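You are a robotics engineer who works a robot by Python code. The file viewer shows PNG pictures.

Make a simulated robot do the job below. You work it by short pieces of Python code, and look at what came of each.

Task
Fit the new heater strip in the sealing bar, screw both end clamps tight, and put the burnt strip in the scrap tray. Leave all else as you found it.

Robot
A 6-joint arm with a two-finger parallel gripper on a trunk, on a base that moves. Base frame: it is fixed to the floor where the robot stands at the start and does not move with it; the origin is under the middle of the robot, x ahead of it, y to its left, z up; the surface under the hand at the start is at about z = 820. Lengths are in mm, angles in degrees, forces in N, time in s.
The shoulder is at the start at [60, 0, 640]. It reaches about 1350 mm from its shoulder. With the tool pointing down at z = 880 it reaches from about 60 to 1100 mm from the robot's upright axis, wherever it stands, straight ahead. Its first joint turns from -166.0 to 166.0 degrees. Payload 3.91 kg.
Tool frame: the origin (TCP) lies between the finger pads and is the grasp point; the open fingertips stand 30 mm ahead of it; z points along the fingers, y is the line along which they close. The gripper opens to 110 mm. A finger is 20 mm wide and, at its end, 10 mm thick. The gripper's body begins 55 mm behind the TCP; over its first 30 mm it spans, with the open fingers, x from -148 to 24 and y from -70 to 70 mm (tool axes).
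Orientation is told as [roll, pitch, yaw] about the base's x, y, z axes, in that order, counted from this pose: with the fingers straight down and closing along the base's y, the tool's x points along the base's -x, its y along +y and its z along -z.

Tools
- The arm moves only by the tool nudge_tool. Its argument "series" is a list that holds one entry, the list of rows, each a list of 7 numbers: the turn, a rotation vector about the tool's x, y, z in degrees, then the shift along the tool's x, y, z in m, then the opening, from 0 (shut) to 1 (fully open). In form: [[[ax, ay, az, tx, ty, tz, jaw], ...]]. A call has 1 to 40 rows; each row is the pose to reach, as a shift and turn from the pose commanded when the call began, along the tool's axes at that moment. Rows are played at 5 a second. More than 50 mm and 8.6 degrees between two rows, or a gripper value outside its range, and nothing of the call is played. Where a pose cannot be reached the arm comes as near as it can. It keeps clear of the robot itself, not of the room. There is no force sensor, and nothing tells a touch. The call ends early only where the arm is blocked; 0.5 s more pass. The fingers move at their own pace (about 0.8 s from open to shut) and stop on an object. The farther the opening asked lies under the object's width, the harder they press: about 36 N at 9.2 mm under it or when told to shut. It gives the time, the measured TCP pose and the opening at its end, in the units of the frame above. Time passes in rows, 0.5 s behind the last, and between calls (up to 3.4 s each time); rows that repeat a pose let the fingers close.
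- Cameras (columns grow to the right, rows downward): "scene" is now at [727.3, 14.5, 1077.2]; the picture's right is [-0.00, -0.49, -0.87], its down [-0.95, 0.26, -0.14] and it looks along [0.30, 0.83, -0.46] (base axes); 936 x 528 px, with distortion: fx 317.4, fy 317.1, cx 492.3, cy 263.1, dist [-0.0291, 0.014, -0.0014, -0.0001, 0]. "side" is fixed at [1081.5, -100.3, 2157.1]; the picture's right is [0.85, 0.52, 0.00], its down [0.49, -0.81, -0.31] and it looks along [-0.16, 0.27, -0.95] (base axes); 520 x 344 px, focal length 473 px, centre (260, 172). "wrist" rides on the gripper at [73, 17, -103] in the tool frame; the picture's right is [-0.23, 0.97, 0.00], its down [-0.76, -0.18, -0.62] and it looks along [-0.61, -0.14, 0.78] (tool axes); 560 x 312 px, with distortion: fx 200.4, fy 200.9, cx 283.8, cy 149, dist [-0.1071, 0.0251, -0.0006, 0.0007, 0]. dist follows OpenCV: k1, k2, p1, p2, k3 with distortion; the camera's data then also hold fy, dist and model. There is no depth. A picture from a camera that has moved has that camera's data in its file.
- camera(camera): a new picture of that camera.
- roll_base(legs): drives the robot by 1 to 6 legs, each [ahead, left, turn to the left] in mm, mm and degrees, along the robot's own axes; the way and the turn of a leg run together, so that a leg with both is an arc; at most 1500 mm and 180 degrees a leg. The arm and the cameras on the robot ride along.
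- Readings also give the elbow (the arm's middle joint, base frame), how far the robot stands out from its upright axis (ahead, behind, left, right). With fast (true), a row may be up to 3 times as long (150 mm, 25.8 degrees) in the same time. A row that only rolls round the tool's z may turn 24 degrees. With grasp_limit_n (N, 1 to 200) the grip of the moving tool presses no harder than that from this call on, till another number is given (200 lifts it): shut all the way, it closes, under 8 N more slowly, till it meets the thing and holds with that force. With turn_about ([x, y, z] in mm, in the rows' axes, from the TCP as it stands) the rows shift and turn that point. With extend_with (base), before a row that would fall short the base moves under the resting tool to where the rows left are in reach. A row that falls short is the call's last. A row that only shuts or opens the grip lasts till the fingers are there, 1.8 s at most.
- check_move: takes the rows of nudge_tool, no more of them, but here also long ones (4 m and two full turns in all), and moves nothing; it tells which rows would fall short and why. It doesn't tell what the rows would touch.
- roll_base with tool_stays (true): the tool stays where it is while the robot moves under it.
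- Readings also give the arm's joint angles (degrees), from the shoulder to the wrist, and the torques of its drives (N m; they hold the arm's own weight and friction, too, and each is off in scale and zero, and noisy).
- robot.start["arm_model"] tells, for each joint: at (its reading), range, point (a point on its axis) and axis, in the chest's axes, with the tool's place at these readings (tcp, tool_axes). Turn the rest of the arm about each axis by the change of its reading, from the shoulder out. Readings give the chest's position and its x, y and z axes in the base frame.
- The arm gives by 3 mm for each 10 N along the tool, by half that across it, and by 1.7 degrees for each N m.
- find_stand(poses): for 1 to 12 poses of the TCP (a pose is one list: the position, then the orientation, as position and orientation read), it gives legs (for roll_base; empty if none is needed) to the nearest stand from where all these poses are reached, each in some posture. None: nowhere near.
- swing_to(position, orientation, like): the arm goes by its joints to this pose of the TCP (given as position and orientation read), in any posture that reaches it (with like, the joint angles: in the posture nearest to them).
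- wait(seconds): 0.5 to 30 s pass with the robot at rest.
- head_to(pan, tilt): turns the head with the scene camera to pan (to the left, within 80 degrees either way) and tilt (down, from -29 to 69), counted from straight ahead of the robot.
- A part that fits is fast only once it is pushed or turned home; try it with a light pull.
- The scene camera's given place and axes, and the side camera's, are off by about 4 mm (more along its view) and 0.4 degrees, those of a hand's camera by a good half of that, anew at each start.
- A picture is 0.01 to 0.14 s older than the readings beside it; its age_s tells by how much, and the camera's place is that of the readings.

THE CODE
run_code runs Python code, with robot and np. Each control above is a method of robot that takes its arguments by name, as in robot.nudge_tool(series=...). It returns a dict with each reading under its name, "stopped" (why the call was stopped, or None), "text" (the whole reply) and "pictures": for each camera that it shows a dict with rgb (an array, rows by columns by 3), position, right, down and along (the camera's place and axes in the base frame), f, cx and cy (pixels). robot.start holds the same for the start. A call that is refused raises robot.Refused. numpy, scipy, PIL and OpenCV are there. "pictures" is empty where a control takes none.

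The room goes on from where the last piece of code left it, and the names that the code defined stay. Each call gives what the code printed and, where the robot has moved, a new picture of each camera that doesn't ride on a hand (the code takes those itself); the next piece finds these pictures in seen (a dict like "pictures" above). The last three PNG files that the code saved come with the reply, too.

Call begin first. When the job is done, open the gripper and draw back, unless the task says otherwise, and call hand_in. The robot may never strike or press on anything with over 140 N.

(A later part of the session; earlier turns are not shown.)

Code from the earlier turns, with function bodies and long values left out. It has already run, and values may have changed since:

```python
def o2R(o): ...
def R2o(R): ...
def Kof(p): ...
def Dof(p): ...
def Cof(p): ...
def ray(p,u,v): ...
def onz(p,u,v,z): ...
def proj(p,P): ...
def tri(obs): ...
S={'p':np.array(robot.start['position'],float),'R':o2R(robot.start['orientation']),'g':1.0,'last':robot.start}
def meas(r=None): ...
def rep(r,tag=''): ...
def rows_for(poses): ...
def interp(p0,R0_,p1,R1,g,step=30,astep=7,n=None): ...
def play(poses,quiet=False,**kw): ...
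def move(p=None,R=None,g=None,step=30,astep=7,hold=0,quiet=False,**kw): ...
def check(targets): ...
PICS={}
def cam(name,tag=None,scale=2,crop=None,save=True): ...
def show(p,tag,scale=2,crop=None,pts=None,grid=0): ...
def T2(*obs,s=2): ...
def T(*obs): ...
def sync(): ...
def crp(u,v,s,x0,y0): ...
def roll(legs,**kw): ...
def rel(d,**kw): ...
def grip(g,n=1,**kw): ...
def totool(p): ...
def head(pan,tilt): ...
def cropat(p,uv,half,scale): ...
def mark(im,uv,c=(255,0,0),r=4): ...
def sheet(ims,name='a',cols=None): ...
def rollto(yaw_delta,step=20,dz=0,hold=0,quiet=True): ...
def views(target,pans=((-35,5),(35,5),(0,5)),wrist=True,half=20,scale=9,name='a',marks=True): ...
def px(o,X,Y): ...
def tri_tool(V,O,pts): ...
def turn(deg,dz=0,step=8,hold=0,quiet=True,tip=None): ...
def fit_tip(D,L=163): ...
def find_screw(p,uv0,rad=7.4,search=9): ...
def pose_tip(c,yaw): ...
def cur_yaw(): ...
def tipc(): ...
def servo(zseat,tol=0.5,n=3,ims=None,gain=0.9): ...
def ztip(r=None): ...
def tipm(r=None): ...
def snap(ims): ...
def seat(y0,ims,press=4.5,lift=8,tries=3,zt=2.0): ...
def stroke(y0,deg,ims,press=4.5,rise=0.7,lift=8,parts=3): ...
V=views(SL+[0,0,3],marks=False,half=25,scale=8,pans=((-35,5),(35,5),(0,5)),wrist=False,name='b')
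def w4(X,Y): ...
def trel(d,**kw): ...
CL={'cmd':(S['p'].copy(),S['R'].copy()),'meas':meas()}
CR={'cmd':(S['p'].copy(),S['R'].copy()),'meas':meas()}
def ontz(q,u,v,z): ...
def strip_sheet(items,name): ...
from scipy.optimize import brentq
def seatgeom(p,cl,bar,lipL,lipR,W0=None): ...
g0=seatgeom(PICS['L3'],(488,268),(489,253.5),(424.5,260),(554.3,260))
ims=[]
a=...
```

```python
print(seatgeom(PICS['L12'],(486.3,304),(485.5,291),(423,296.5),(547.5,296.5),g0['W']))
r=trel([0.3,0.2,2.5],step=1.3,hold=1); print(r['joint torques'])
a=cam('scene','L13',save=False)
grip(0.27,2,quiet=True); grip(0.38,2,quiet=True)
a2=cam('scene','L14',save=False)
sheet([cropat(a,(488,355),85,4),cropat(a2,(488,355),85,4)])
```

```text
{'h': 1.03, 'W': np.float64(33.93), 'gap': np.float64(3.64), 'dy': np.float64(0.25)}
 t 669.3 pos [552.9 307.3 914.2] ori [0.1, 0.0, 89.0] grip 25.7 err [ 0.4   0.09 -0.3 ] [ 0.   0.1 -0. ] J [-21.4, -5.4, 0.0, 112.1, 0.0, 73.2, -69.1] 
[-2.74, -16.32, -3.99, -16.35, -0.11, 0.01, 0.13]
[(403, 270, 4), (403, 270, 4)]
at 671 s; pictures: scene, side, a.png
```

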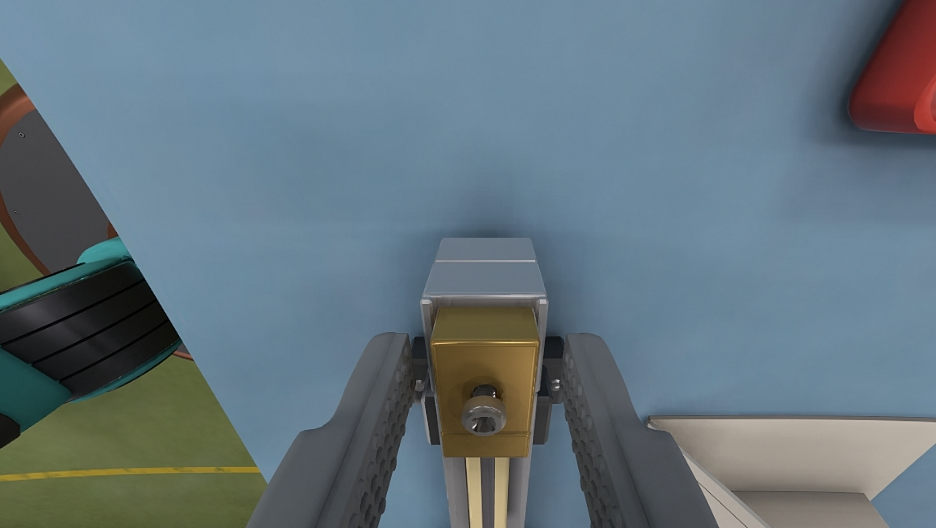

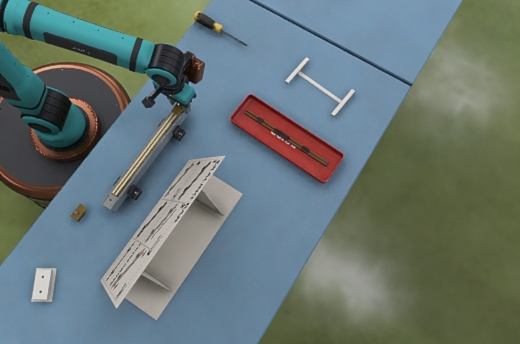

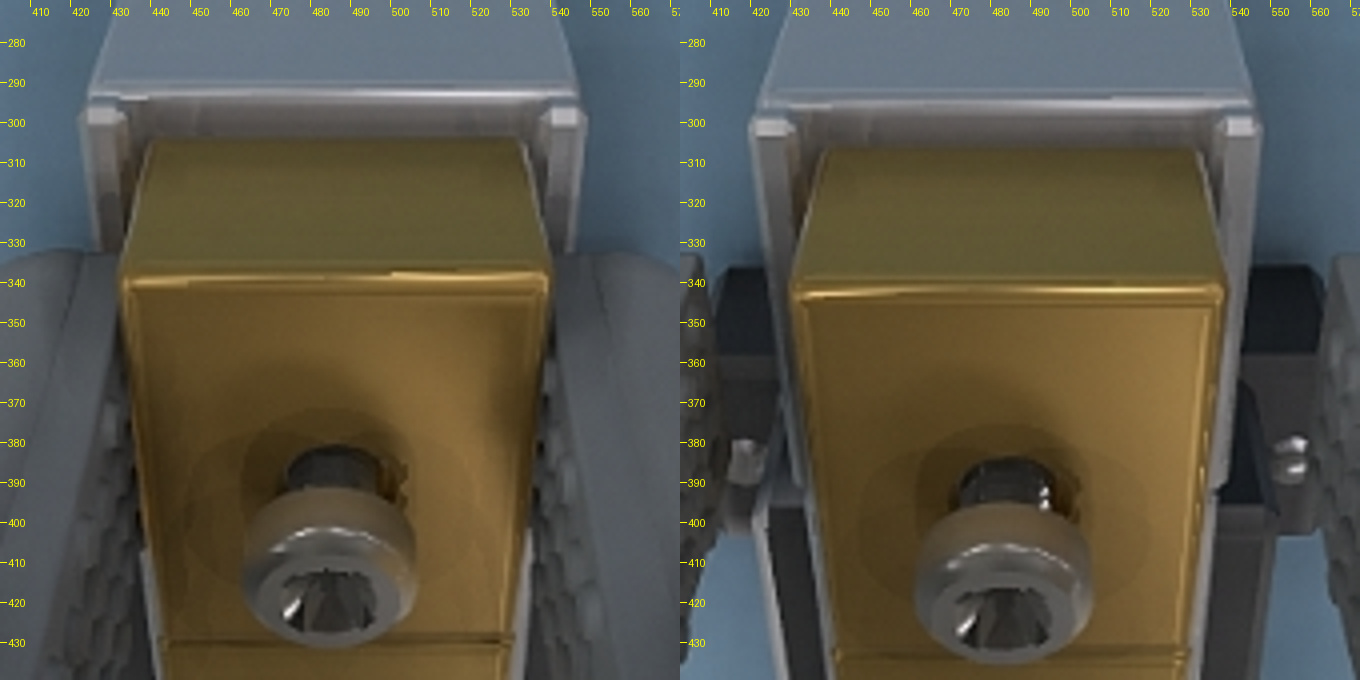

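```python
trel([0,0.3,-0.8],quiet=True,hold=1)
grip(0.0,2,quiet=True)
trel([1.1,0,0],hold=1)
a=cam('scene','L15',save=False)
sheet([cropat(a,(488,355),85,4)])
```

```text
t 673.9 pos [551.2 306.  913.7] ori [-0.3, -0.2, 89.1] grip 25.7 err [-0.98 -0.11 -1.6 ] [ 0.19 -0.3   0.1 ] J [-21.3, -5.6, 0.0, 112.3, 0.1, 72.9, -69.3] 
[(403, 270, 4)]
at 674 s; pictures: scene, side, a.png
```

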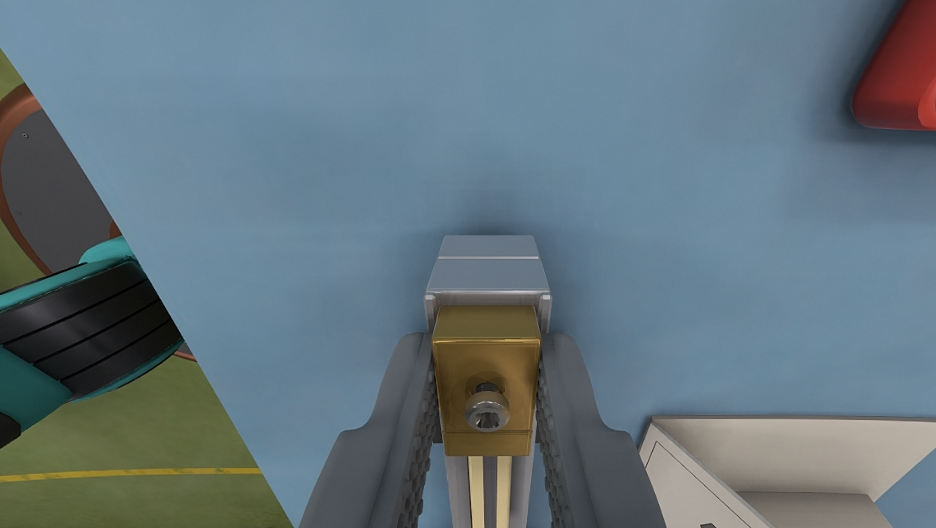

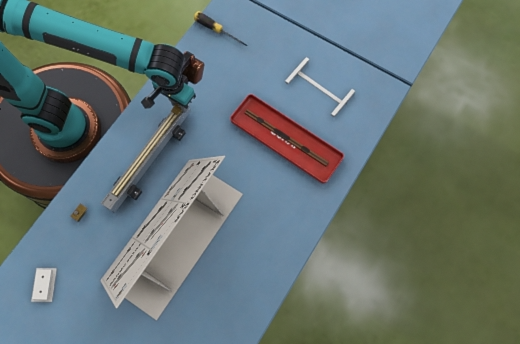

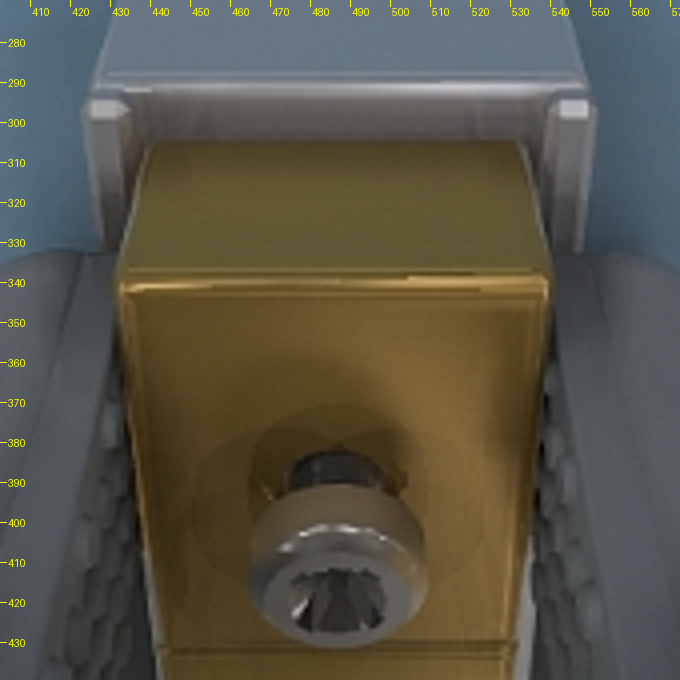

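```python
grip(0.27,2,quiet=True); grip(0.38,2,quiet=True)
a2=cam('scene','L16',save=False)
rel([0,0,30],step=8,quiet=True); rel([0,0,60],step=30,quiet=True)
move([520,150,1000],[0,0,0],astep=8,quiet=True)
move([470,-110,980],[0,0,-91],astep=8,quiet=True)
move([470,-110,885],step=15)
a=totool(cam('scene','R9',save=False)); b=cam('wrist','R9w',save=False)
sheet([cropat(a2,(488,355),80,3),cropat(PICS['R2w'],(280,95),40,6),cropat(b,(280,95),40,6)])
```

```text
t 685.5 pos [ 470.2 -110.4  883.6] ori [0.2, 0.2, -90.9] grip 41.8 err [ 0.2 -0.4 -1.4] [ 0.2 -0.2  0.1] J [28.2, -9.6, 0.0, 119.5, 0.2, 70.1, 61.1] 
[(408, 275, 3), (240, 55, 6), (240, 55, 6)]
at 686 s; pictures: scene, side, a.png
```

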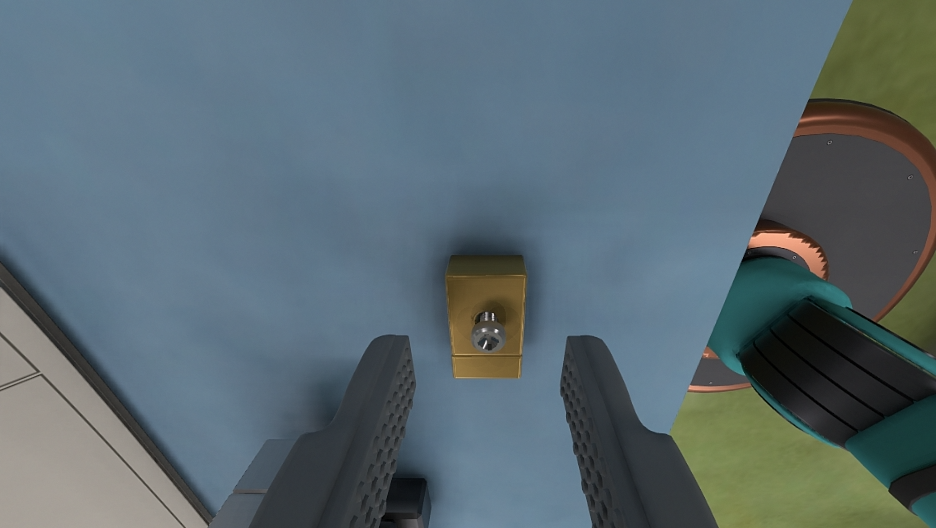

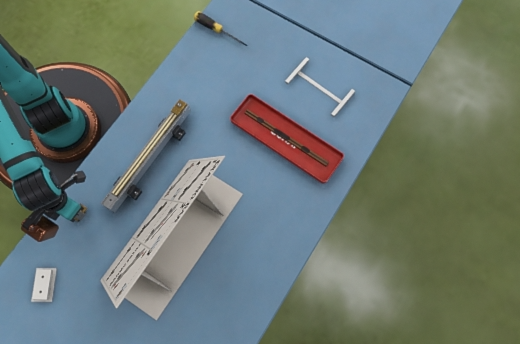

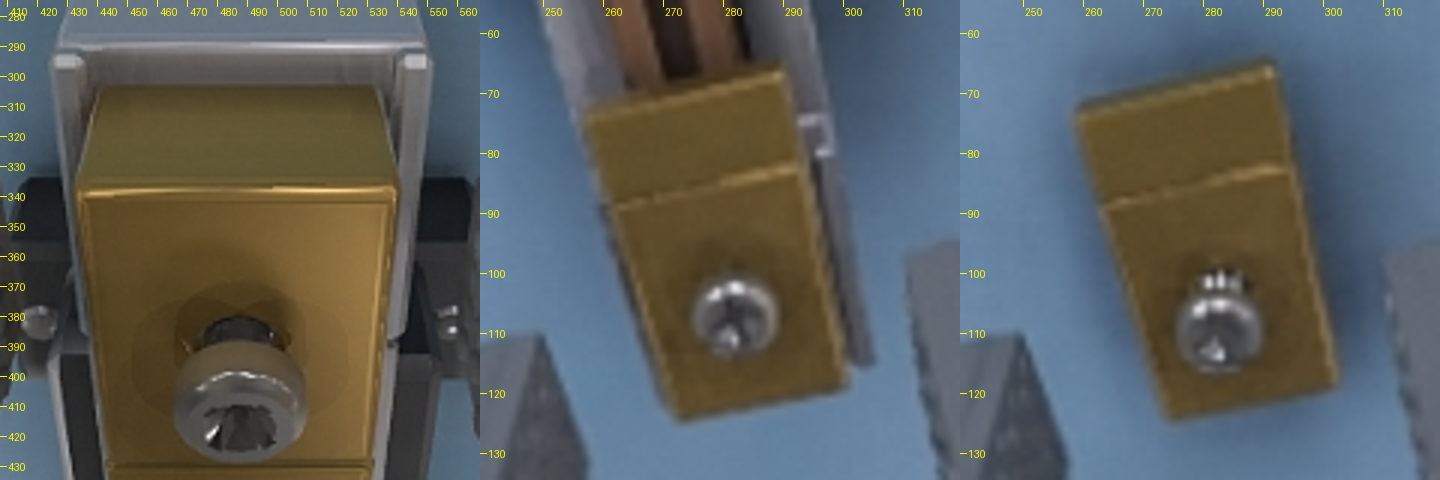

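```python
trel([-0.4,0.6,29.3],step=6)
grip(0.0,2,grasp_limit_n=25)
rel([0,0,15],step=3,quiet=True); rel([0,0,90],step=20,quiet=True)
move(CR['cmd'][0]+[0,0,47],CR['cmd'][1],step=15)
move(CR['cmd'][0]+[0,0,8],CR['cmd'][1],step=8)
a=cam('scene','R11',scale=5,crop=(408,260,568,440)); show(a,'R11',5,(408,260,568,440),grid=10)
```

```text
t 687.0 pos [ 471.4 -111.2  851.9] ori [0.3, 0.2, -90.9] grip 41.8 err [ 0.81 -0.79 -3.8 ] [ 0.19 -0.3   0.1 ] J [28.2, -8.5, 0.0, 121.8, 0.2, 66.6, 61.1] 
 t 688.4 pos [ 472.9 -110.   854.5] ori [0.1, 0.3, -90.9] grip 25.7 err [ 2.31  0.41 -1.2 ] [ 0.3 -0.1  0.1] J [28.2, -8.5, 0.0, 121.7, 0.3, 66.9, 61.1] 
 t 693.2 pos [548.2 -31.2 960.9] ori [0.1, 0.2, -90.9] grip 25.7 err [ 1.21 -0.01 -2.1 ] [ 0.2 -0.1  0.1] J [16.4, -7.2, 0.0, 108.9, 0.2, 78.4, 73.0] 
 t 694.6 pos [547.1 -32.6 921.1] ori [0.1, 0.3, -90.9] grip 25.7 err [ 0.11 -1.41 -2.9 ] [ 0.3 -0.1  0.1] J [16.5, -6.7, 0.0, 112.5, 0.3, 74.2, 72.8]
at 695 s; pictures: scene, side, R11.png
```

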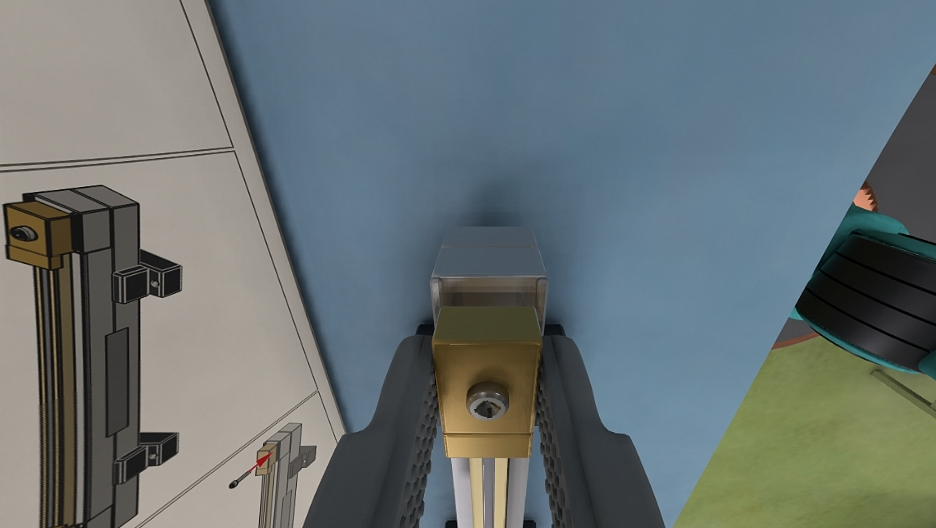

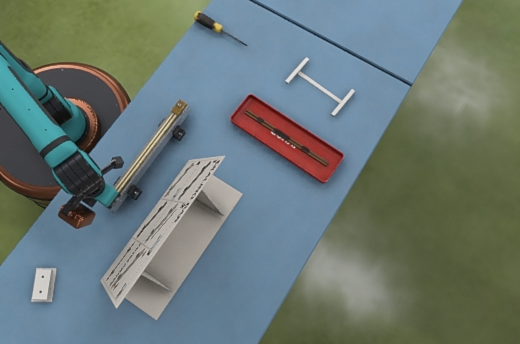

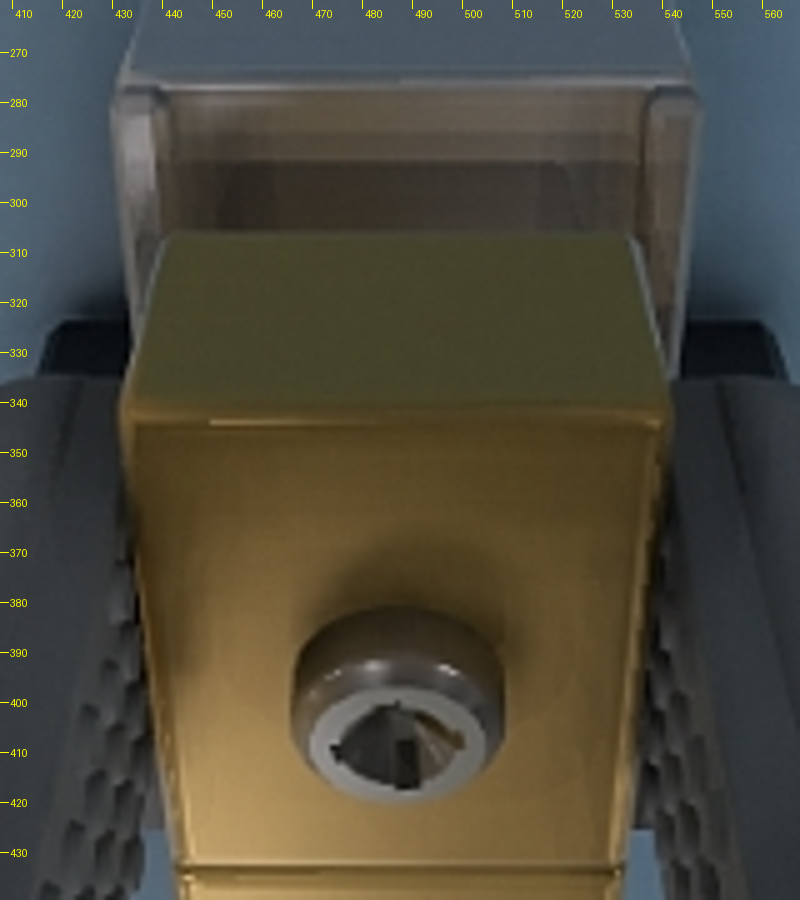

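```python
print(seatgeom(PICS['R11'],(487.5,306),(489,276.3),(429.7,282),(548,282),g0['W']))
trel([-1.0,-0.3,0],quiet=True,hold=1)
ims=[]
for d in (2.5,2.5,2):
    r=trel([0,0,d],step=1.3,hold=1); print(r['joint torques'])
    a=cam('scene','R12',save=False); ims.append(cropat(a,(488,355),80,3))
sheet(ims,'b')
```

```text
{'h': 6.19, 'W': np.float64(33.93), 'gap': np.float64(6.15), 'dy': np.float64(-0.4)}
 t 696.0 pos [547.7 -32.8 920.1] ori [0.1, 0.3, -90.9] grip 25.7 err [ 1.03 -0.61 -1.4 ] [ 0.3 -0.1  0.1] J [16.6, -6.6, 0.0, 112.7, 0.3, 73.9, 72.7] 
[-2.09, -15.95, -4.32, -17.06, -0.14, -0.08, 0.09]
 t 696.6 pos [547.5 -32.4 916.9] ori [0.1, 0.3, -90.9] grip 25.8 err [ 0.83 -0.21 -2.1 ] [ 0.3 -0.1  0.1] J [16.5, -6.6, 0.0, 113.0, 0.3, 73.6, 72.8] 
[-2.35, -16.04, -4.06, -17.81, -0.15, 0.05, 0.06]
 t 697.3 pos [547.9 -32.7 916.1] ori [0.1, 0.3, -90.9] grip 25.7 err [ 1.23 -0.51 -0.9 ] [ 0.3 -0.1  0.1] J [16.6, -6.5, 0.0, 113.1, 0.3, 73.5, 72.7] 
[-2.26, -16.17, -4.08, -17.4, -0.23, -0.02, 0.12]
[(408, 275, 3), (408, 275, 3), (408, 275, 3)]
at 697 s; pictures: scene, side, b.png
```

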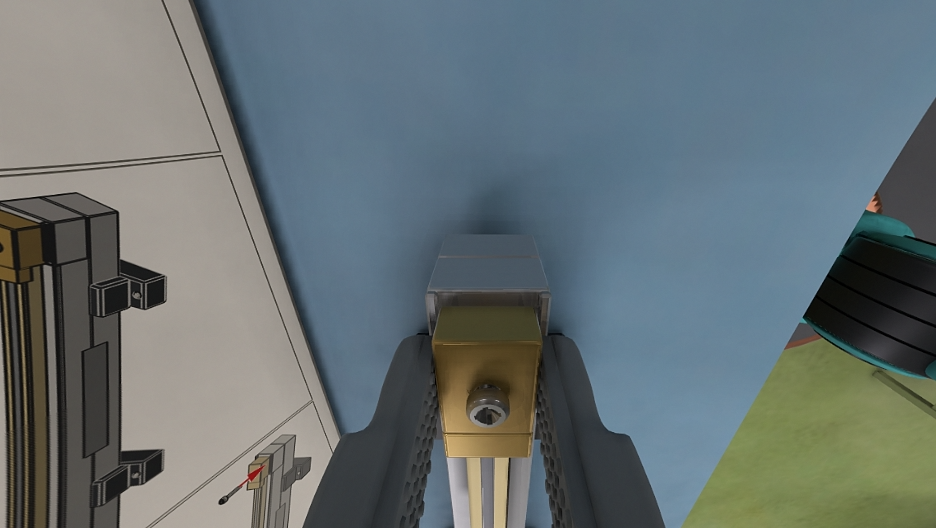

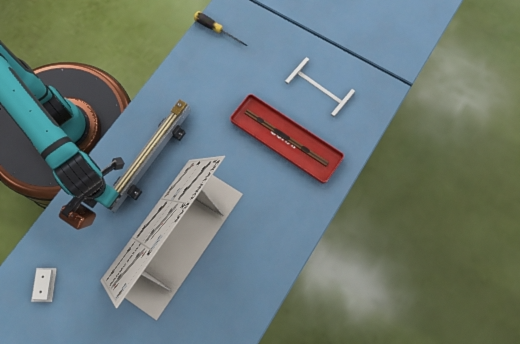

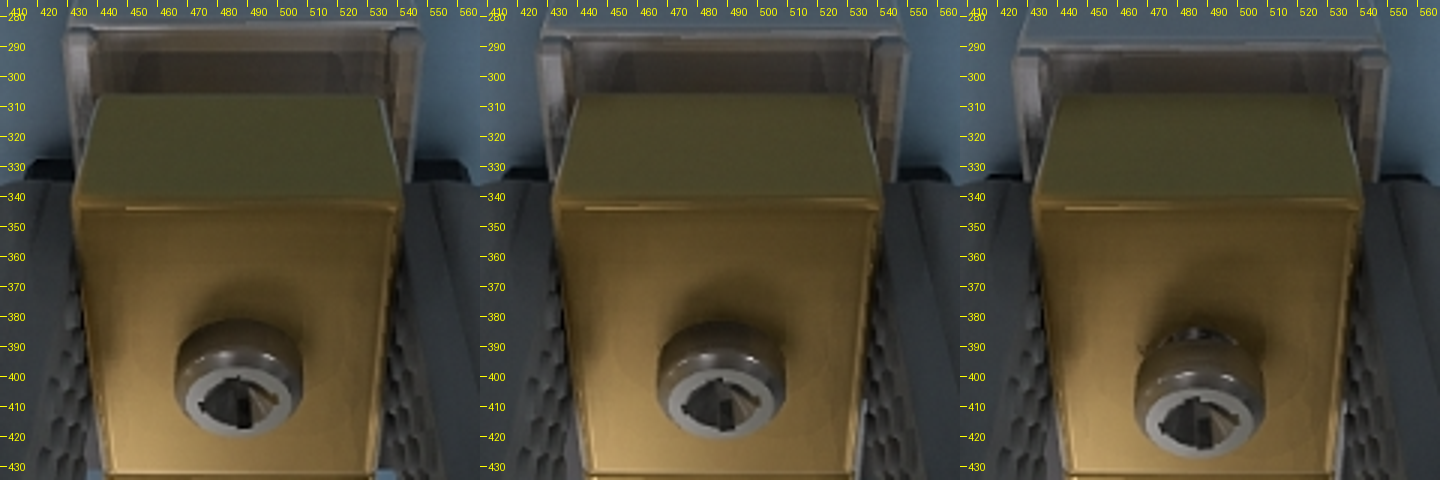

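```python
r=trel([-0.2,-0.2,2.3],step=1.3,hold=1); print(r['joint torques'])
a=cam('scene','R13',save=False)
grip(0.27,2,quiet=True); grip(0.38,2,quiet=True)
a2=cam('scene','R14',save=False)
sheet([cropat(a,(488,355),80,3),cropat(a2,(488,355),80,3)])
rel([0,0,30],step=8,quiet=True); rel([0,0,70],step=30,quiet=True)
head(0,10)
move([465,137,990],[0,-10,-1],astep=8)
p=cam('scene','st4',save=False)
```

```text
t 698.2 pos [547.8 -33.8 913.8] ori [0.1, 0.3, -90.9] grip 25.7 err [ 1.33 -1.42 -0.9 ] [ 0.3 -0.1  0.1] J [16.6, -6.5, 0.0, 113.3, 0.3, 73.2, 72.8] 
[-2.8, -14.79, -4.25, -16.68, -0.14, -0.01, 0.15]
[(408, 275, 3), (408, 275, 3)]
 t 706.9 pos [464.9 136.5 989.2] ori [0.4, -9.8, -1.1] grip 42.0 err [-0.1 -0.5 -0.8] [ 0.4   0.19 -0.03] J [-2.7, -21.5, 0.0, 118.0, 0.0, 73.6, 2.3]
at 707 s; pictures: scene, side, a.png
```

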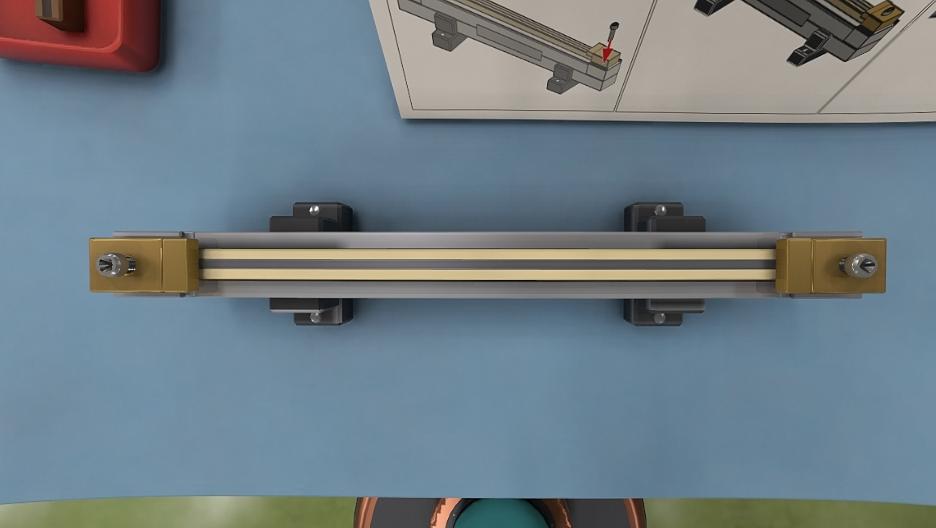

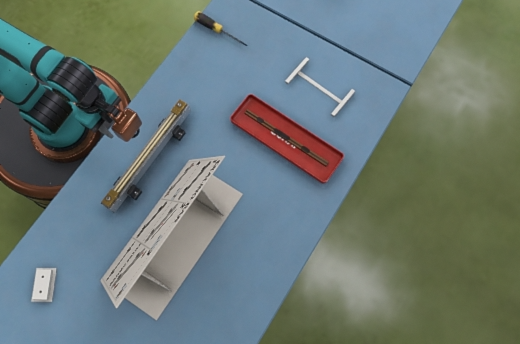

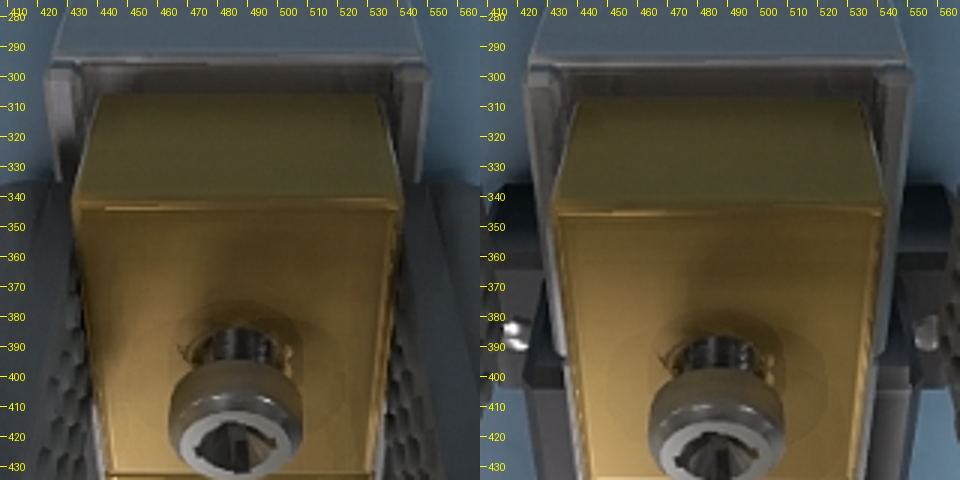

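```python
move([547,-32,1000],[0,0,-91],astep=8,quiet=True)
head(0,27)
move([546.6,-32.2,935],step=15,quiet=True)
move([546.6,-32.2,915.5],step=5)
a0=cam('scene',save=False)
sheet([cropat(a0,(488,355),85,3)])
```

```text
t 713.7 pos [544.8 -33.4 913.9] ori [0.1, 0.1, -90.7] grip 42.0 err [-1.8 -1.2 -1.6] [ 0.1 -0.1  0.3] J [16.7, -6.7, 0.0, 113.4, 0.3, 73.1, 72.4] 
[(403, 270, 3)]
at 714 s; pictures: scene, side, a.png
```

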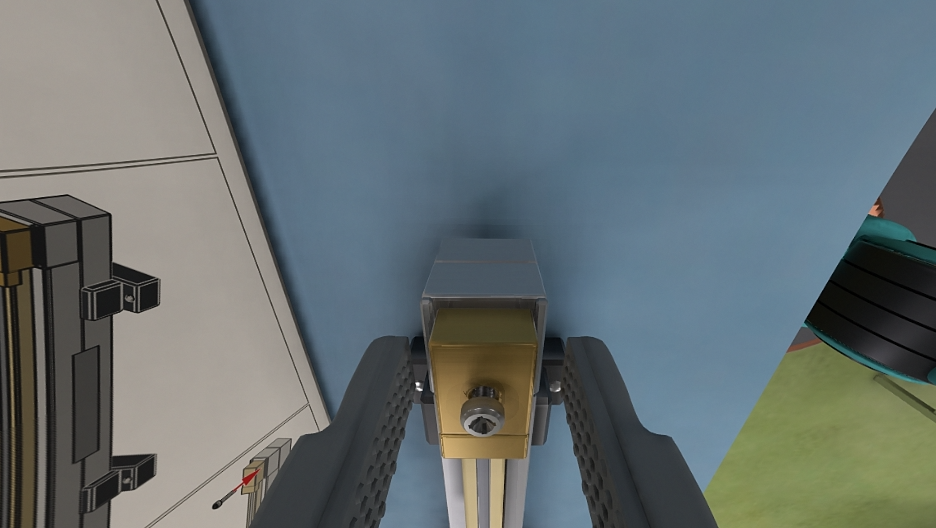

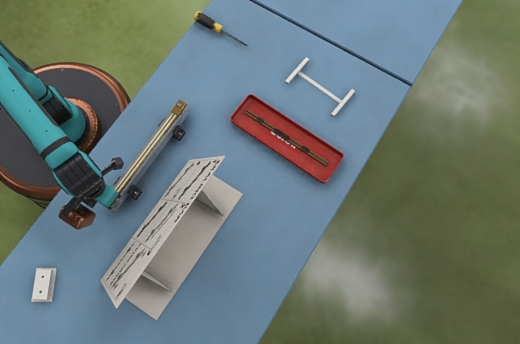

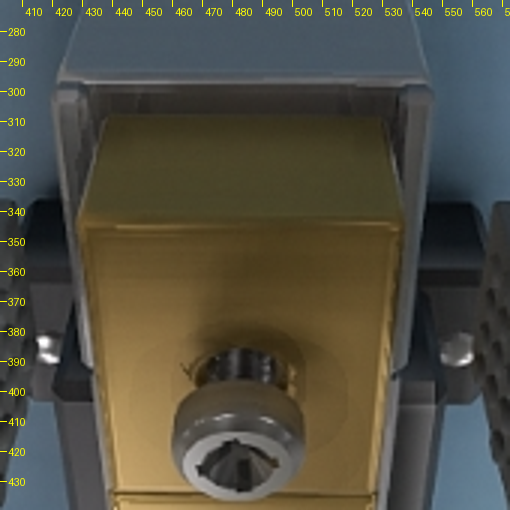

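```python
trel([0,1.0,0],quiet=True,hold=1)
grip(0.0,2,quiet=True)
a1=cam('scene',save=False)
trel([0.9,0,0],hold=1)
a=cam('scene',save=False)
sheet([cropat(a1,(488,355),85,3),cropat(a,(488,355),85,3)])
```

```text
t 716.1 pos [547.6 -33.1 914.5] ori [0.0, 0.3, -90.7] grip 25.9 err [-0.02 -1.78 -1.  ] [ 0.3 -0.   0.3] J [16.5, -6.5, 0.0, 113.3, 0.3, 73.1, 72.5] 
[(403, 270, 3), (403, 270, 3)]
at 716 s; pictures: scene, side, a.png
```

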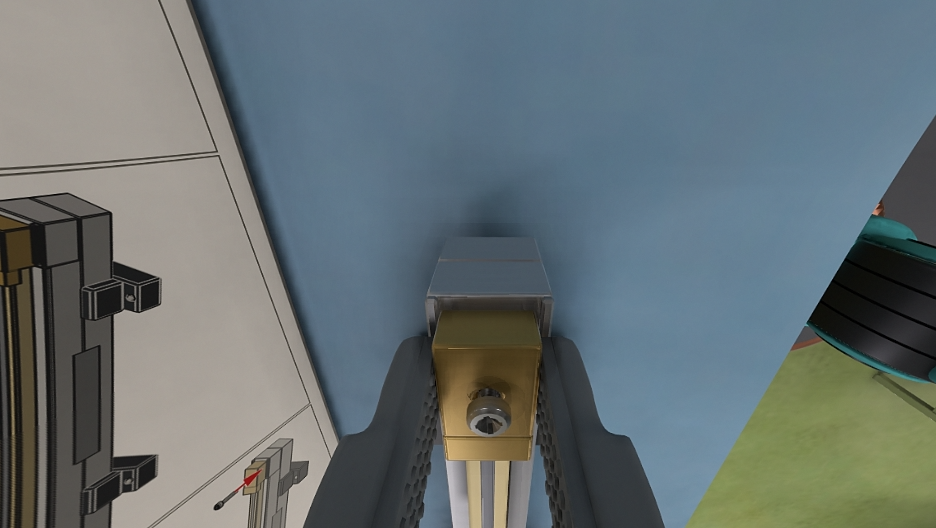

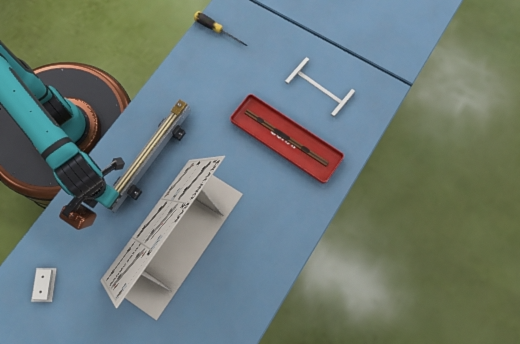

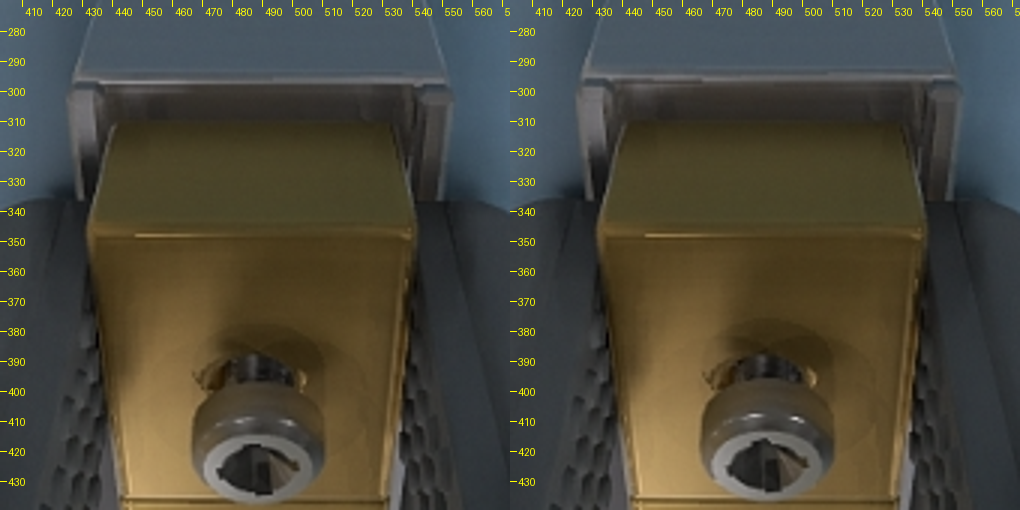

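```python
trel([0,-0.5,0],hold=1,quiet=True)
grip(0.27,2,quiet=True); grip(0.38,2,quiet=True)
a=cam('scene',save=False); sheet([cropat(a,(488,355),85,3)])
rel([0,0,30],step=8,quiet=True); rel([0,0,80],step=30,quiet=True)
move([480,300,1040],[0,0,0],astep=8,g=0.55,quiet=True)
head(0,10)
move([410,620,1000],[0,-10,-1],quiet=True)
move([410,620,940],[0,-10,-1])
p=cam('scene','pk8',save=False)
```

```text
[(403, 270, 3)]
 t 728.8 pos [409.6 619.5 938.9] ori [0.2, -10.1, -0.9] grip 60.9 err [-0.4 -0.5 -1.1] [ 0.2  -0.1   0.13] J [-58.7, -0.5, 0.0, 104.7, -9.0, 70.2, 60.6]
at 729 s; pictures: scene, side, a.png
```

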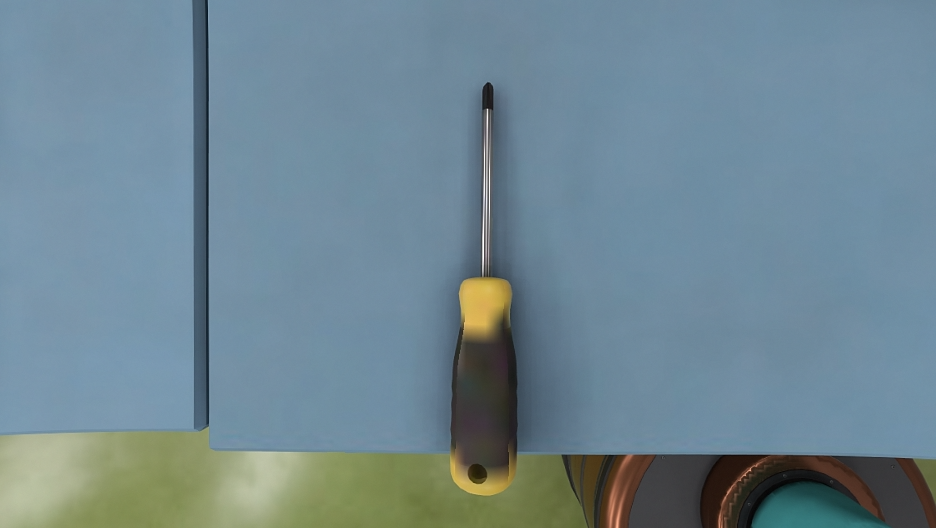

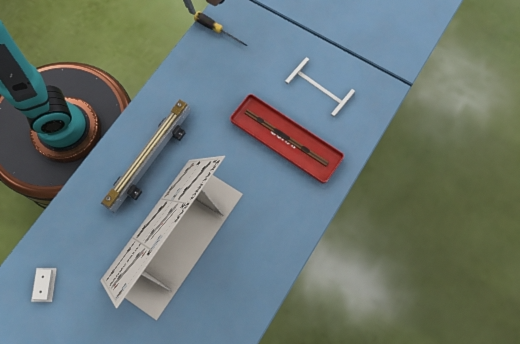

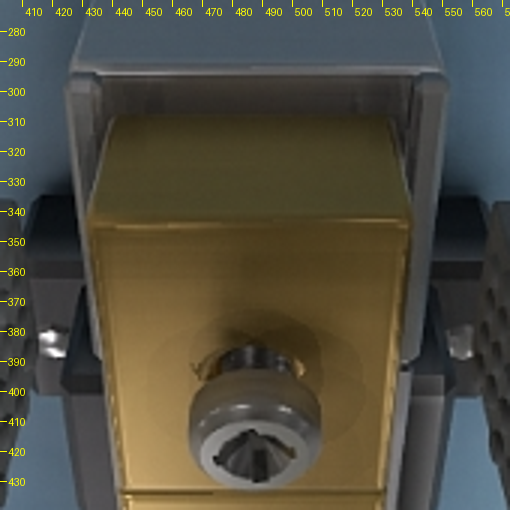

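```python
move([330,622,960],[0,-50,-1.3],quiet=True)
move([300,624,900],[0,-87.8,-1.3],quiet=True)
head(0,27)
move([320,624,838],[0,-87.8,-1.3],step=15,quiet=True)
move([385,623.7,837],step=12,quiet=True)
move([426,622.7,835.8],step=8)
p=cam('scene','pk9',save=False); q=totool(p); print(proj(q,[[0,0,162],[0,0,20]]))
```

```text
t 738.0 pos [425.  622.  835.3] ori [0.8, -87.9, -1.9] grip 60.9 err [-1.  -0.7 -0.5] [ 0.03 -0.1   0.2 ] J [-73.1, 7.6, 0.0, 130.6, -101.7, 77.0, 139.4] 
[[490.61 213.6 ]
 [488.75 390.2 ]]
at 738 s; pictures: scene, side
```

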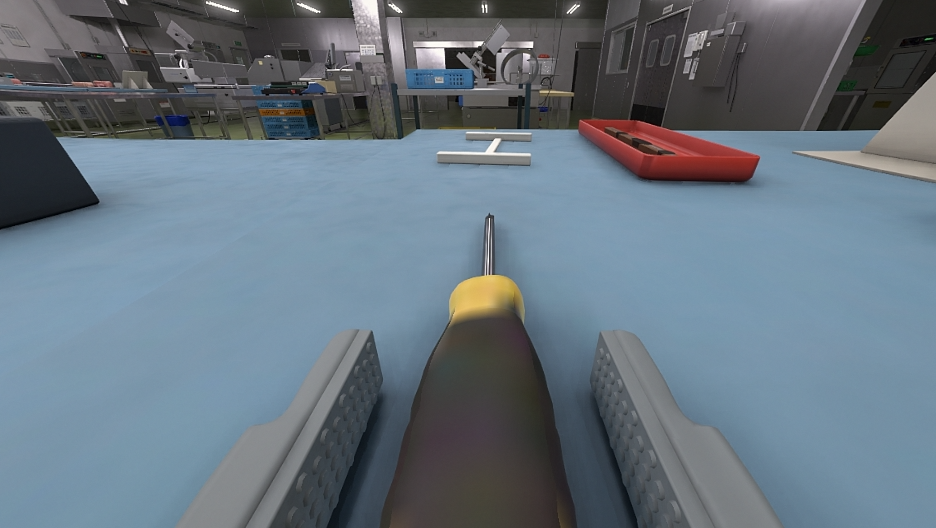

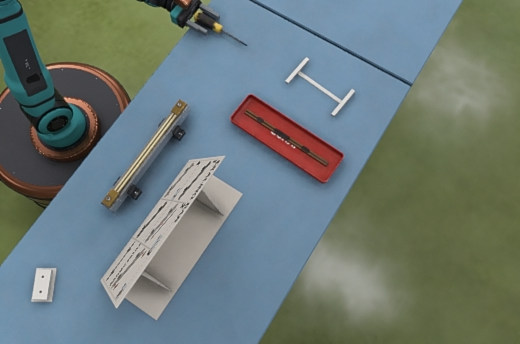

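```python
rel([0,0.7,0],quiet=True)
grip(0.0,2,grasp_limit_n=200)
PARK2=(S['p'].copy(),S['R'].copy())
rel([0,0,30],step=8,quiet=True); rel([0,0,110],step=25,quiet=True)
move([400,560,1100],[0,-45,-1],quiet=True)
move([520,480,1110],[0,0,0],quiet=True)
head(0,5)
move(*pose_tip([552.7,305.2,940],0),quiet=True)
rollto(130); S['yaw']=130
move(*pose_tip([552.7,305.2,914],130),step=8)
p=cam('scene',save=False); b=cam('wrist',save=False)
uv,sc=find_screw(p,(492,383)); print(uv,sc)
sheet([mark(cropat(p,(492,390),20,10),uv),cropat(b,(282,62),20,10)])
```

```text
t 739.3 pos [426.1 622.1 835.6] ori [-1.5, -87.7, 0.5] grip 32.9 err [ 0.1 -1.3 -0.2] [-0.06  0.1   0.3 ] J [-73.1, 7.6, 0.0, 130.5, -101.6, 76.9, 139.1] 
 t 752.4 pos [ 549.6  305.9 1075.7] ori [0.0, -0.2, 130.2] grip 32.8 err [-0.08 -1.34 -1.3 ] [0.15 0.13 0.2 ] J [-21.3, -6.8, 0.0, 96.5, 0.2, 90.1, -110.5] 
[492.12 383.12] 0.8233351628317389
[(472, 370, 10), (262, 42, 10)]
at 752 s; pictures: scene, side, a.png
```

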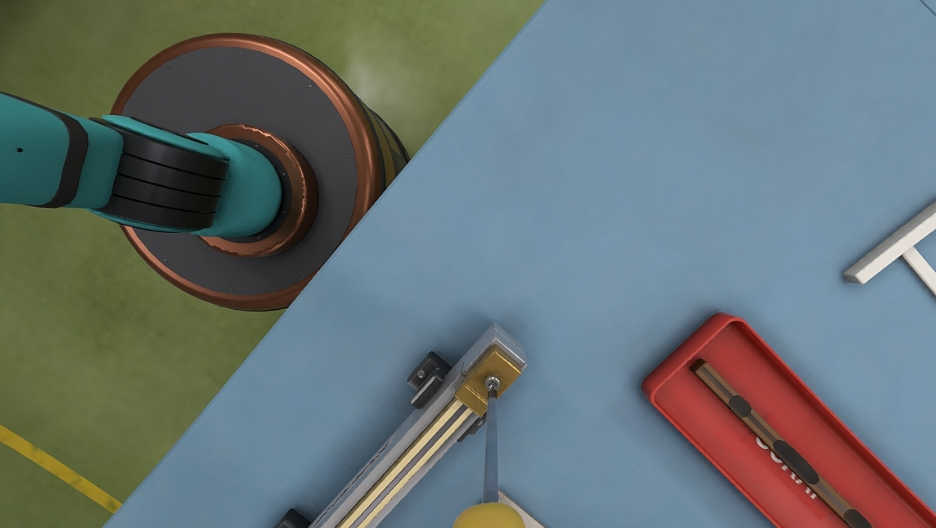

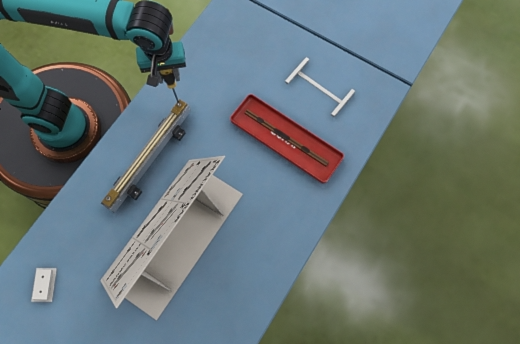

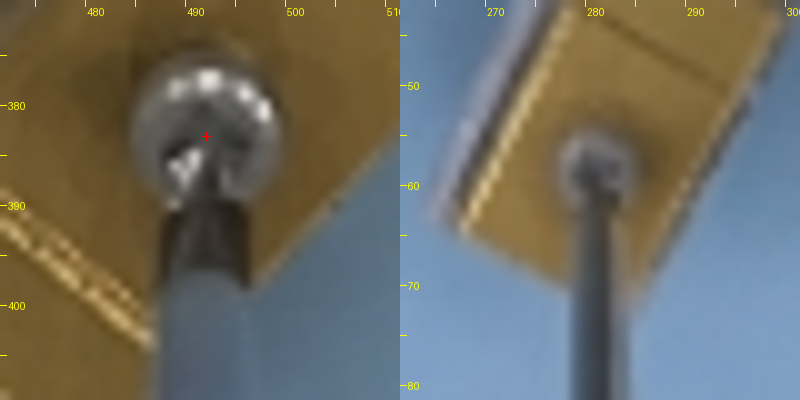

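```python
REF=np.array([491.9,389.3])
W={'c':np.array([552.9,305.3]),'z':902.3}
ims=[]
for k in range(2): stroke(130,-270,ims,rise=-0.6)
sheet(ims)
```

```text
servo h 5.5 uv [491.12 387.38] sc 0.79 d [1.61 0.51]
  servo h 5.5 uv [490.62 386.62] sc 0.79 d [1.09 0.84]
  servo h 5.5 uv [491.62 384.38] sc 0.78 d [-0.45  0.18]
stroke z [901.18 900.98 901.46 900.64] ->  900.77 T6 [0.11, 0.15, -0.09] dyaw [0.3, 0.5, 0.1] T2 -10.04 uv [491.38 392.62] c [553.53 302.66 897.2 ]
  servo h 5.5 uv [490.88 387.38] sc 0.79 d [1.61 0.67]
  servo h 5.5 uv [491.88 386.12] sc 0.79 d [0.75 0.02]
  servo h 5.5 uv [491.88 383.88] sc 0.8 d [-0.79  0.02]
  servo h 5.5 uv [491.88 383.62] sc 0.8 d [-0.97  0.02]
  not seated 903.4016099299764 [491.62 385.38]
  servo h 5.5 uv [491.38 384.88] sc 0.8 d [-0.11  0.35]
  not seated 903.1016099299762 [491.62 386.12]
  servo h 5.5 uv [491.12 385.38] sc 0.81 d [0.24 0.51]
  servo h 5.5 uv [491.12 385.38] sc 0.81 d [0.24 0.51]
  servo h 5.5 uv [492.38 383.88] sc 0.79 d [-0.79 -0.31]
  servo h 5.5 uv [492.12 384.88] sc 0.79 d [-0.11 -0.15]
  not seated 903.7941396138534 [493.38 386.38]
Traceback (most recent call last):
  File "code80", line 5, in <module>
    for k in range(2): stroke(130,-270,ims,rise=-0.6)
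                       ~~~~~~^^^^^^^^^^^^^^^^^^^^^^^^
  File "code35", line 20, in stroke
    zs=[seat(y0,ims,press,lift)];tq=[];os=[]
        ~~~~^^^^^^^^^^^^^^^^^^^
  File "code35", line 18, in seat
    raise RuntimeError('no seat')
RuntimeError: no seat
at 780 s; pictures: scene, side
```

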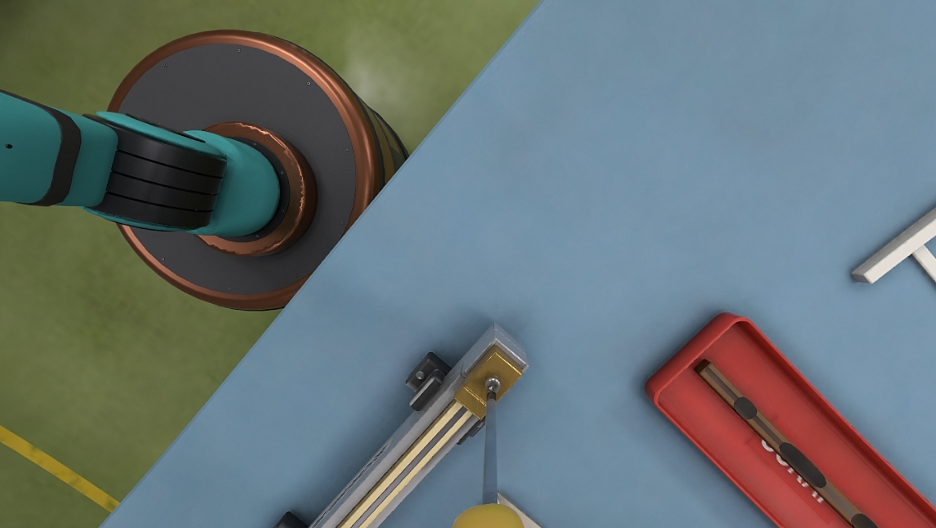

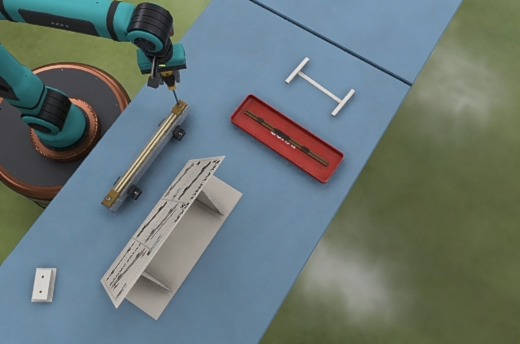

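```python
def find_tip(p):
    g=p['rgb'].astype(float); B=g[...,2]
    prof=B[392:408,489:494].mean(1); d=np.diff(prof); j=int(np.argmax(d))
    lo,hi=max(j-1,0),min(j+2,len(d)); w=np.clip(d[lo:hi],0,None); v=392.5+float((np.arange(lo,hi)*w).sum()/w.sum())
    r=int(round(v))-3; row=g[r:r+2,482:502,0].mean(0); bg=np.median(np.r_[row[:3],row[-3:]]); dk=np.percentile(row,15)
    m=np.clip((bg-row)/(bg-dk+1e-6)*1.4-0.2,0,1); u=482+float((np.arange(20)*m).sum()/m.sum())
    return np.array([u,v])
p=cam('scene',save=False); t=find_tip(p); print(t)
for k,pp in [('V2',V[2])]: print(k,find_tip(pp))
OFF=np.array([-0.2,-7.3])
def getref(p):
    global REF
    t=find_tip(p)
    if abs(t[0]-491.5)<2.5 and abs(t[1]-399)<4: REF=t+OFF
    return REF
def servo(zseat,tol=0.5,n=3,ims=None,gain=0.8):
    for i in range(n+1):
        h=tipc()[2]-zseat
        p=cam('scene',save=False); ex=getref(p)-np.array([0,0.776*h])
        uv,sc=find_screw(p,ex,search=7)
        d=np.array([(uv[1]-ex[1])/1.457,-(uv[0]-ex[0])/1.52,0])
        if sc<0.4: raise RuntimeError('no screw')
        if np.linalg.norm(d)<tol or i==n: break
        move(S['p']+S['R']@d*gain,quiet=True)
    print('  servo',i,'ref',REF,'d',d[:2])
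    if ims is not None: ims.append(mark(mark(cropat(p,(492,388),20,6),uv),ex,(0,255,0)))
    return d
sheet([mark(cropat(p,(492,390),20,10),t)]+ims)
```

```text
[490.98 398.3 ]
V2 [490.2  398.89]
[(472, 370, 10), (472, 368, 6), (472, 368, 6), (472, 368, 6)]
at 780 s; pictures: a.png
```

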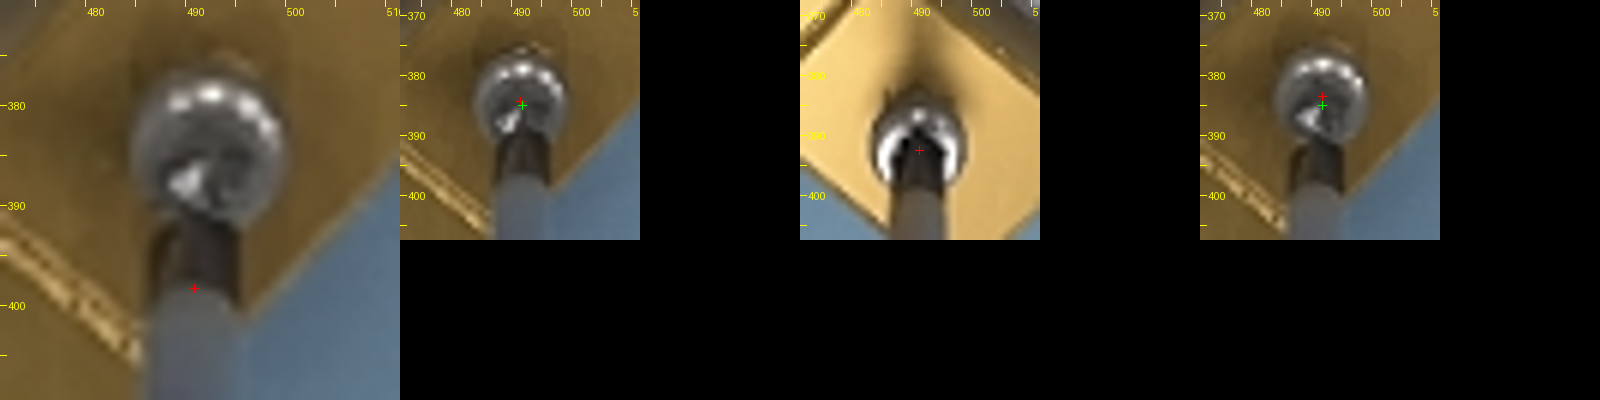

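```python
OFF=np.array([0.0,-6.9])
W['z']=900.9
ims=[]
for k in range(2): stroke(130,-270,ims,rise=-0.6)
sheet(ims)
```

```text
servo 1 ref [490.93 391.45] d [-0.04 -0.13]
stroke z [902.28 902.07 901.21 900.93] ->  901.32 T6 [0.09, 0.06, -0.04] dyaw [0.4, 0.1, 0.0] T2 -8.67 uv [491.38 392.38] c [552.89 304.6  895.8 ]
  servo 1 ref [490.88 391.33] d [ 0.22 -0.49]
stroke z [899.7  899.88 899.9  898.92] ->  899.3 T6 [0.01, 0.05, 0.02] dyaw [0.1, 0.1, 0.4] T2 -10.16 uv [491.38 392.38] c [552.25 305.47 896.22]
[(472, 368, 6), (472, 368, 6), (472, 368, 6), (472, 368, 6)]
at 807 s; pictures: scene, side, a.png
```

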